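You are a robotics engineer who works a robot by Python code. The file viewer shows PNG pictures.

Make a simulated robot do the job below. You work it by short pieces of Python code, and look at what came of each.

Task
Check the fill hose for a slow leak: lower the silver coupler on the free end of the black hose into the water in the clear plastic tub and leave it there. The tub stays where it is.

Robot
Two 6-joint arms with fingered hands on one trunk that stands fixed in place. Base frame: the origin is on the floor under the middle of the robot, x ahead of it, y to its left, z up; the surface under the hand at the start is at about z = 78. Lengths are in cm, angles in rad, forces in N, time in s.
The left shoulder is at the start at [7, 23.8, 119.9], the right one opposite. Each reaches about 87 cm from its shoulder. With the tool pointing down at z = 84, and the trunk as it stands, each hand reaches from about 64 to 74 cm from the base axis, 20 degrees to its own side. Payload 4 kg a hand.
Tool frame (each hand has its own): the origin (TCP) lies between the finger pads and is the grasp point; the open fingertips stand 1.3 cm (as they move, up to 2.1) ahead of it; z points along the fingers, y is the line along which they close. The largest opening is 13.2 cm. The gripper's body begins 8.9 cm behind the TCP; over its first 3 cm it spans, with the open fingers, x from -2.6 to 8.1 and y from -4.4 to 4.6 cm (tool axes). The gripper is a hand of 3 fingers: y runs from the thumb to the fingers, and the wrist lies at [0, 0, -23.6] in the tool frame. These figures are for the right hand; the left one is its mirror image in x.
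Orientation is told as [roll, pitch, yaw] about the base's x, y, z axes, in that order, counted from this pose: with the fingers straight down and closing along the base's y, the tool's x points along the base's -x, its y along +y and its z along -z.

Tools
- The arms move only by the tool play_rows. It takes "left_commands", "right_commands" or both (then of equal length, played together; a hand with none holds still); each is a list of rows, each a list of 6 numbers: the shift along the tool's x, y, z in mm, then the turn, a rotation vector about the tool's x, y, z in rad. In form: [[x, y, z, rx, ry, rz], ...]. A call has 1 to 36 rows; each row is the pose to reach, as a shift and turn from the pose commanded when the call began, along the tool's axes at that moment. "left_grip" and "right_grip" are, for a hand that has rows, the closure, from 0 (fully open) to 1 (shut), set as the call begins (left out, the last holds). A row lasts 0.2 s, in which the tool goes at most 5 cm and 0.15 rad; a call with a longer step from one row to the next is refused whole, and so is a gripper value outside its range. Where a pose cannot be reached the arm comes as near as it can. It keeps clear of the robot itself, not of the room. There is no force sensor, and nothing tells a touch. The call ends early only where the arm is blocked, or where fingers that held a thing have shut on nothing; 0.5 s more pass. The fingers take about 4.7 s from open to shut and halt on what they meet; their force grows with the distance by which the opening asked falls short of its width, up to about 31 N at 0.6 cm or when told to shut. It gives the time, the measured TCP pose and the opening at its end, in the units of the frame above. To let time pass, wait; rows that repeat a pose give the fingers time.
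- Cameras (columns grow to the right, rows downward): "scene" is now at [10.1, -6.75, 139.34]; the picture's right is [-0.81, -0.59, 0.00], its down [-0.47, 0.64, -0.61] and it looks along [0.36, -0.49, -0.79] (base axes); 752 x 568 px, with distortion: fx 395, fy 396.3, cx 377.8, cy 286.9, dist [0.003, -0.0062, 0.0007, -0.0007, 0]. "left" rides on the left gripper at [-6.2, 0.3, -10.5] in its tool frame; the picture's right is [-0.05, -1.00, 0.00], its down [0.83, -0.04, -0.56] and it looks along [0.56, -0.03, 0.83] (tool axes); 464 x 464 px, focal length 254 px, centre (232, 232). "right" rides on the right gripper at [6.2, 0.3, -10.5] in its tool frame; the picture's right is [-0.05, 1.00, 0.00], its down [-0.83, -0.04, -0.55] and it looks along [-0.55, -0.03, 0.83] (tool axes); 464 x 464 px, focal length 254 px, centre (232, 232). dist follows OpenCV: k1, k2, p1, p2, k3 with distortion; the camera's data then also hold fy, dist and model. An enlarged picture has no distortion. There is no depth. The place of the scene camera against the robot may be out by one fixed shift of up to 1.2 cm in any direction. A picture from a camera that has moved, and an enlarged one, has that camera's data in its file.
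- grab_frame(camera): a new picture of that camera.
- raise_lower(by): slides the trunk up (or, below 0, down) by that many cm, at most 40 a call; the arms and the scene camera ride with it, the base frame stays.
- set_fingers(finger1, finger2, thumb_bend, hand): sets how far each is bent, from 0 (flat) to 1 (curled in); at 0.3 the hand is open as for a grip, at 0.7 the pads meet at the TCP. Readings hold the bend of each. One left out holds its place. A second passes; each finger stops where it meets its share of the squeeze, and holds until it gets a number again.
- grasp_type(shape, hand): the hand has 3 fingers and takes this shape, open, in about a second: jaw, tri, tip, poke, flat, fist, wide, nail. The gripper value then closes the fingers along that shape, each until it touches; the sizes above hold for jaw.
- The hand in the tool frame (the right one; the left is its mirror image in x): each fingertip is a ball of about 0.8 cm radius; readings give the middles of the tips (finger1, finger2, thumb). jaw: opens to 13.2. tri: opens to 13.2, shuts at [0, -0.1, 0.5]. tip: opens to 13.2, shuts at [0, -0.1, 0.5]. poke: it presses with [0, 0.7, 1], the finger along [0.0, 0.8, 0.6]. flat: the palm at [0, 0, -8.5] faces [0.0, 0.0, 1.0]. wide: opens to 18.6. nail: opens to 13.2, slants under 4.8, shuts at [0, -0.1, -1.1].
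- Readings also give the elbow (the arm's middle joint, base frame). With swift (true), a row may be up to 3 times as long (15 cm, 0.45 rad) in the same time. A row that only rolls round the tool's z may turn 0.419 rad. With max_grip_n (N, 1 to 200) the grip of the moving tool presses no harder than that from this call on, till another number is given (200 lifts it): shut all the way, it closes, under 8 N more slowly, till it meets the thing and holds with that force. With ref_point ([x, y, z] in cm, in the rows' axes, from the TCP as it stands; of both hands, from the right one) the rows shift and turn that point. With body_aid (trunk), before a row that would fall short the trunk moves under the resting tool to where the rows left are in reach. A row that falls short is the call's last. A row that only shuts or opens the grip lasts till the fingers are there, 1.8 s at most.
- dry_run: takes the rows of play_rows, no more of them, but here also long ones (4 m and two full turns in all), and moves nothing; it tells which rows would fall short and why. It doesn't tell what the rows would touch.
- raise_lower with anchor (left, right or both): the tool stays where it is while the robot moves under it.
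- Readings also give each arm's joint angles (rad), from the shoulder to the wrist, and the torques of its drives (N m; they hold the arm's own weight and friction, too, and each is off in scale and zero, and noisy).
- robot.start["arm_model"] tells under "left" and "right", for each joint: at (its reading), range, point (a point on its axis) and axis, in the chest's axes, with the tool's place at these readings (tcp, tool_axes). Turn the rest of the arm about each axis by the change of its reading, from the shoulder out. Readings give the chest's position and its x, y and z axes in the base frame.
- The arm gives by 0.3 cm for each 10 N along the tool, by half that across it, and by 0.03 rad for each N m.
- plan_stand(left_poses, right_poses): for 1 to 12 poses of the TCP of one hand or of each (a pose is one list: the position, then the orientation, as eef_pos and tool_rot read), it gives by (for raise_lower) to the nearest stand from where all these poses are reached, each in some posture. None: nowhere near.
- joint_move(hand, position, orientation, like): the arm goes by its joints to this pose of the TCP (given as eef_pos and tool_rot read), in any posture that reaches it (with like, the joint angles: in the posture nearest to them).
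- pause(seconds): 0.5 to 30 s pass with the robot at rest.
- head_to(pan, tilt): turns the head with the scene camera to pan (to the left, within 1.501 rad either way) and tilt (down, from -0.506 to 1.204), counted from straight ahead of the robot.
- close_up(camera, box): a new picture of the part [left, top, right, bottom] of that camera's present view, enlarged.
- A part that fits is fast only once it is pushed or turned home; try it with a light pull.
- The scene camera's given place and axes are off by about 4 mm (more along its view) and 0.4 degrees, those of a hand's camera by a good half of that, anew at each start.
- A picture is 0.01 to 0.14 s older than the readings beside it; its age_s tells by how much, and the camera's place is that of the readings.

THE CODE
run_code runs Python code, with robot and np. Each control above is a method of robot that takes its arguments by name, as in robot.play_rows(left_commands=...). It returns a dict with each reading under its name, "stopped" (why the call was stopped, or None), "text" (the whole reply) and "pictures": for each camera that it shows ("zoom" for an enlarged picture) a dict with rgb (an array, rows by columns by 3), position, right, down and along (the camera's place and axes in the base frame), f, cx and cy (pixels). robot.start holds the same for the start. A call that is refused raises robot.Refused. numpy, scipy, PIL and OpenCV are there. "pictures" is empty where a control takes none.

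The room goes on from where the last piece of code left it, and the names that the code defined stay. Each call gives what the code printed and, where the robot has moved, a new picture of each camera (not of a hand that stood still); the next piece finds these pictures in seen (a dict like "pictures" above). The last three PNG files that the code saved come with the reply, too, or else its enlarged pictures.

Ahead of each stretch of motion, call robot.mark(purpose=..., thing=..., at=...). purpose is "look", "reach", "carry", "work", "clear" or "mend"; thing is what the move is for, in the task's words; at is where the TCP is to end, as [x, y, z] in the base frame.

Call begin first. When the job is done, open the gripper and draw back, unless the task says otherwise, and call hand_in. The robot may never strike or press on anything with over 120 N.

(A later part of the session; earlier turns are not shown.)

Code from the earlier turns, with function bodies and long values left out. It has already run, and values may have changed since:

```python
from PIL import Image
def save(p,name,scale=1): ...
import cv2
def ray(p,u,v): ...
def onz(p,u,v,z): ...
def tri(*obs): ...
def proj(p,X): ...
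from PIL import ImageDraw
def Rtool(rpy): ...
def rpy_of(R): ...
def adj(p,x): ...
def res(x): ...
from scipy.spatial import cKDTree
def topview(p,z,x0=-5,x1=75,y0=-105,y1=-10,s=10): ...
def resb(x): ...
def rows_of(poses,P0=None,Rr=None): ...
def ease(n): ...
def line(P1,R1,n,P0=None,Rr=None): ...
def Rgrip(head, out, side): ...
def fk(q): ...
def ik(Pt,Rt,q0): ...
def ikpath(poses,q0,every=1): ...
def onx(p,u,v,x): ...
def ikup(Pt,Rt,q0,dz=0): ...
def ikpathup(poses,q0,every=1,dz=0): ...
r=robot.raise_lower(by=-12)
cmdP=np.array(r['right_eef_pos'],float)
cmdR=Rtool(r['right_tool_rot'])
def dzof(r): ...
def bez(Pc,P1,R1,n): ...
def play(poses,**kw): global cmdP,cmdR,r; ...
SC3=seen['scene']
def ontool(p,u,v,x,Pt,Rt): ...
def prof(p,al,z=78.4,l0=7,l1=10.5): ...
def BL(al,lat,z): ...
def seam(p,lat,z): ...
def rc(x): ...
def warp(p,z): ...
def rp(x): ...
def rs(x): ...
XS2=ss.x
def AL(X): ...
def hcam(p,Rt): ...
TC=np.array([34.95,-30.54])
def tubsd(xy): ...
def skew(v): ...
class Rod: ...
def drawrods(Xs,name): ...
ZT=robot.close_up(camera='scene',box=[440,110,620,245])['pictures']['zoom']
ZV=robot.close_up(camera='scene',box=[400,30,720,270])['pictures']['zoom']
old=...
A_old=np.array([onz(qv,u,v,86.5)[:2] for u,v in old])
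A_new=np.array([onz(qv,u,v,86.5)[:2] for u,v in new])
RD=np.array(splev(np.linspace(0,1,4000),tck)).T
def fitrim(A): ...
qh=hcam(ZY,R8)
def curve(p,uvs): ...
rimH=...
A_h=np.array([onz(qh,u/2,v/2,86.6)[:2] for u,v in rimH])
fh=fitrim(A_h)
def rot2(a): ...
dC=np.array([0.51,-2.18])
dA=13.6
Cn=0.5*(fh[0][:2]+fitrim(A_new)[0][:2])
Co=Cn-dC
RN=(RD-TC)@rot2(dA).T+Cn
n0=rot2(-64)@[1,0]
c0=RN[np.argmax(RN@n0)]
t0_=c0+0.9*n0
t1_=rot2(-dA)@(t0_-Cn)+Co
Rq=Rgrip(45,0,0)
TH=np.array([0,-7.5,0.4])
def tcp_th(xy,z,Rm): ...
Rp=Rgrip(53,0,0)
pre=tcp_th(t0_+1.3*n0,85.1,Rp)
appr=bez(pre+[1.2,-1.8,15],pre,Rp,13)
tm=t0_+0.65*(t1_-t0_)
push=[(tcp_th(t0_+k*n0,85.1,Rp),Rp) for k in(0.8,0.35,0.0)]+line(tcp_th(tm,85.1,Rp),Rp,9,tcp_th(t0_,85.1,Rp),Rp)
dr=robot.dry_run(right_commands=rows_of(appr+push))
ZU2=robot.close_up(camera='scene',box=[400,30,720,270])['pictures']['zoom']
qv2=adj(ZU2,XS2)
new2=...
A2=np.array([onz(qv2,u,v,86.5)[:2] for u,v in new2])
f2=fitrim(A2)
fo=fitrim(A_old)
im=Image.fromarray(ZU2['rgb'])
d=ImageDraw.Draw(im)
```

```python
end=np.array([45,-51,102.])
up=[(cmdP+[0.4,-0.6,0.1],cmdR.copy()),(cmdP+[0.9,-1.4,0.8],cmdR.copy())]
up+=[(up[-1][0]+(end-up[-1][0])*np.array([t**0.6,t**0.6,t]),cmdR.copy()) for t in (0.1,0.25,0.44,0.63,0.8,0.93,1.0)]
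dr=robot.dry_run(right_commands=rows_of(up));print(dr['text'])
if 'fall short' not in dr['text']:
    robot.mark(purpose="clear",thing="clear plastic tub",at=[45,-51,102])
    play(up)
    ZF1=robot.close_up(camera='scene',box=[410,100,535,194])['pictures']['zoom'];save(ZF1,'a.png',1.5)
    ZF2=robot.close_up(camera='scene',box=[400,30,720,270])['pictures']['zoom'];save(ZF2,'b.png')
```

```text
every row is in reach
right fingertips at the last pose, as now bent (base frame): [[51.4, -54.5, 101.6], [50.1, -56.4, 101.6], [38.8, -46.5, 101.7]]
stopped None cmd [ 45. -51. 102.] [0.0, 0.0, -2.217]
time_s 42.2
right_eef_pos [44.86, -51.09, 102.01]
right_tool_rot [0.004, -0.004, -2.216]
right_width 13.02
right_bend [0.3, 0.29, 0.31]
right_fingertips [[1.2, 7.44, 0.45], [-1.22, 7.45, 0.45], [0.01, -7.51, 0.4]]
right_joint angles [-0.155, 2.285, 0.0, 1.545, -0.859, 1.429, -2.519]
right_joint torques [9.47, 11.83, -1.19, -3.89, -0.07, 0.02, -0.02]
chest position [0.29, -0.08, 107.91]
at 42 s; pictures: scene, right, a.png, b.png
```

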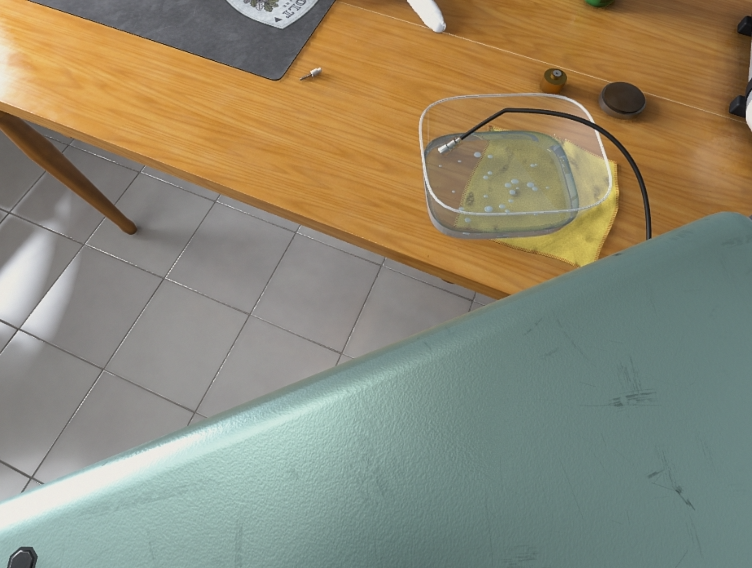

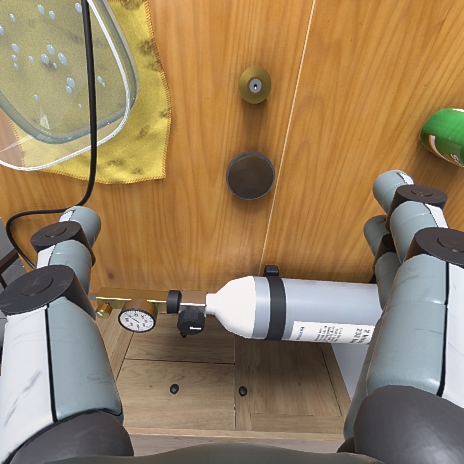

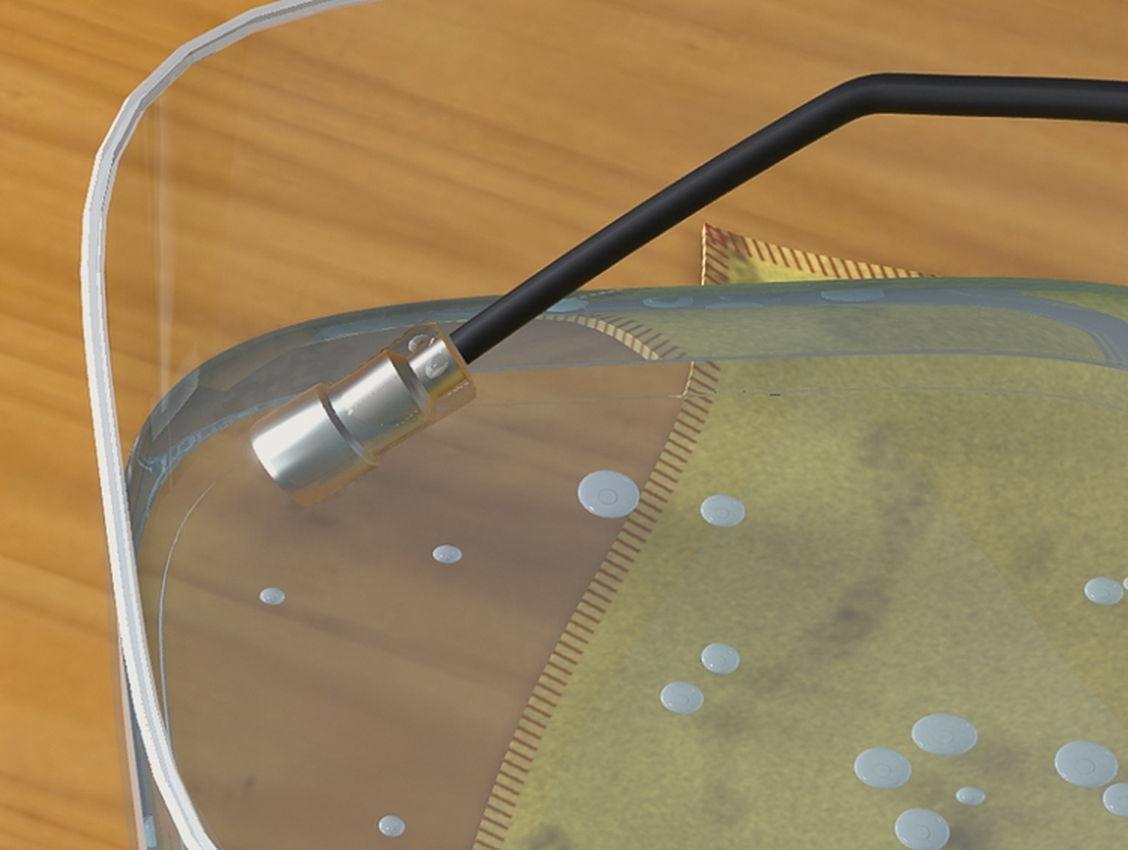

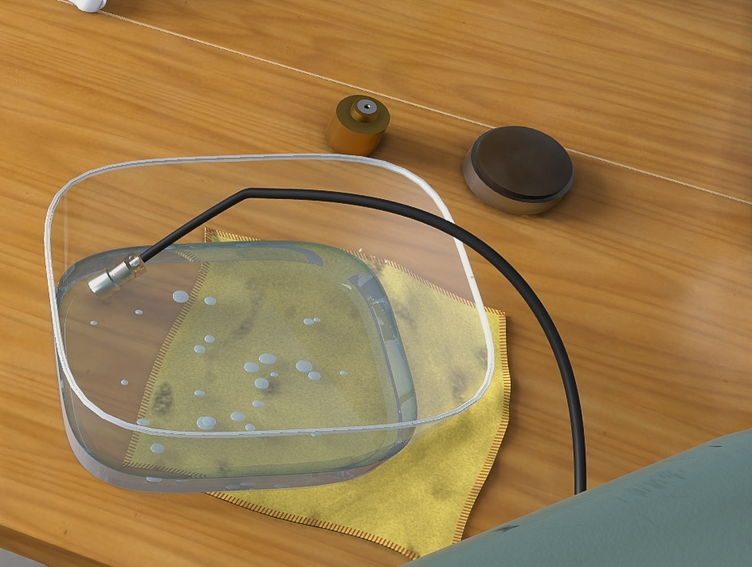

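```python
r=robot.pause(seconds=3)
ZF3=robot.close_up(camera='scene',box=[410,100,535,194])['pictures']['zoom']
a=ZF1['rgb'].mean(-1);b=ZF3['rgb'].mean(-1)
print(cv2.phaseCorrelate(a[190:360,140:360],b[190:360,140:360]))
save(robot.close_up(camera='scene',box=[425,120,485,165])['pictures']['zoom'],'a.png',1.5)
save(robot.grab_frame(camera='scene')['pictures']['scene'],'b.png',1.5)
```

```text
((0.2892982210435804, 0.05161832703051061), 1.0023939690724164)
at 45 s; pictures: scene, a.png, b.png
```

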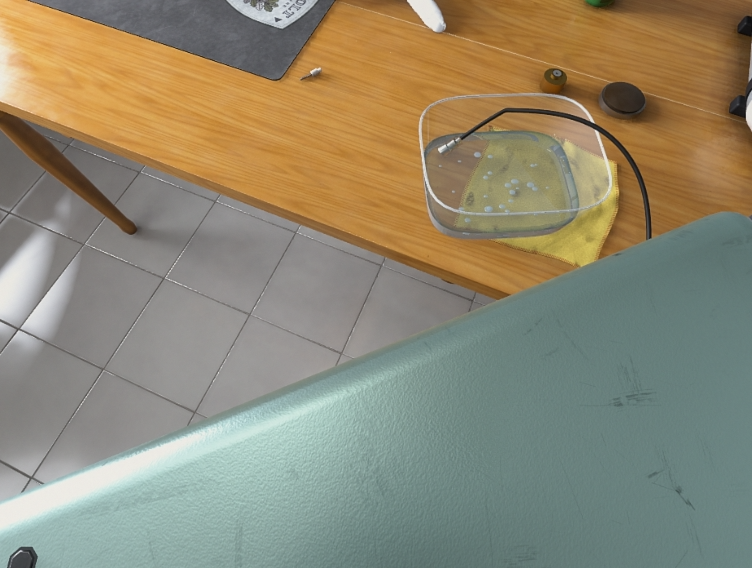

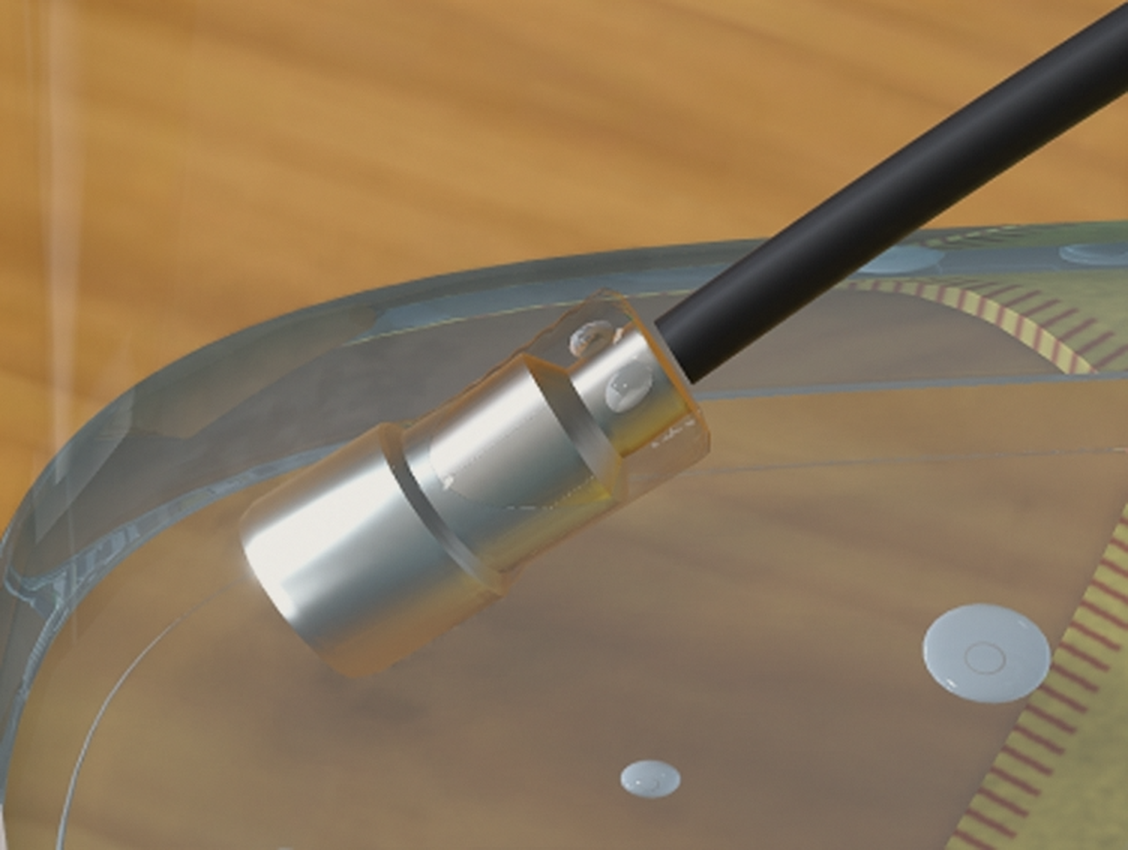

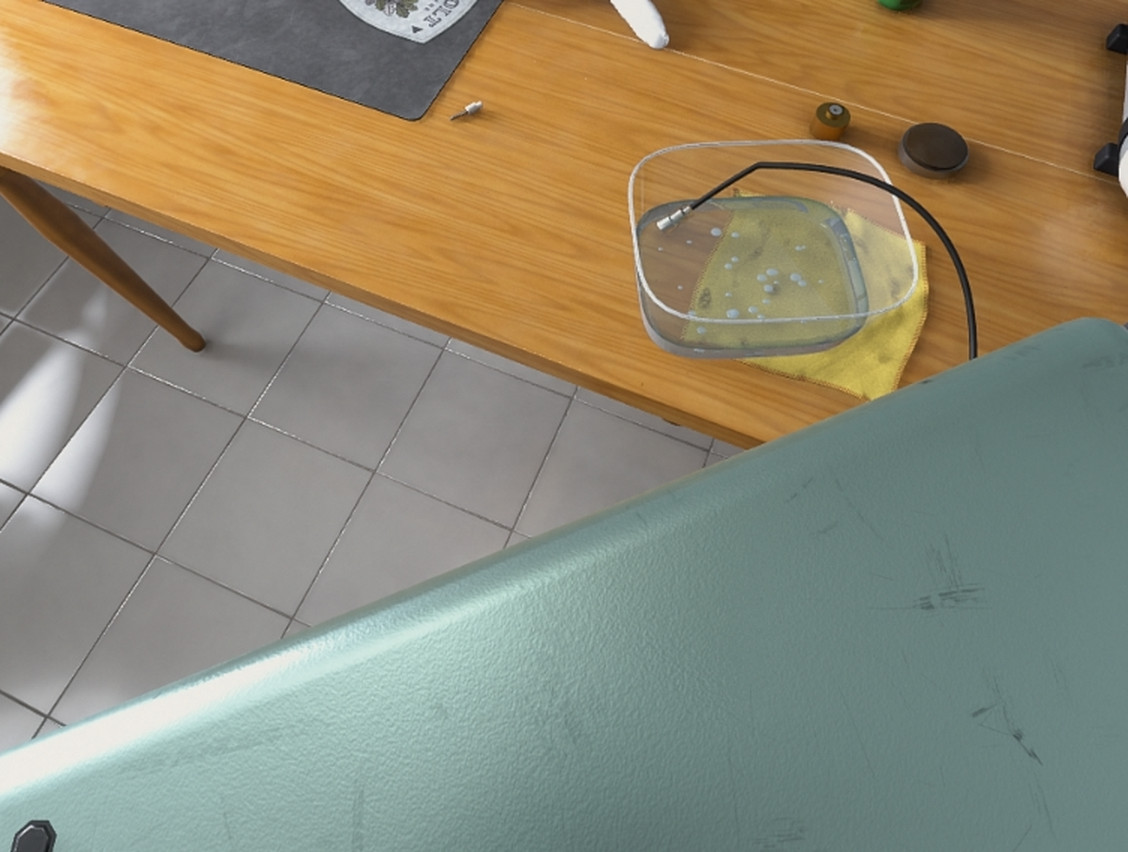

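Request:
hand_in()

```text
Handed in.
```

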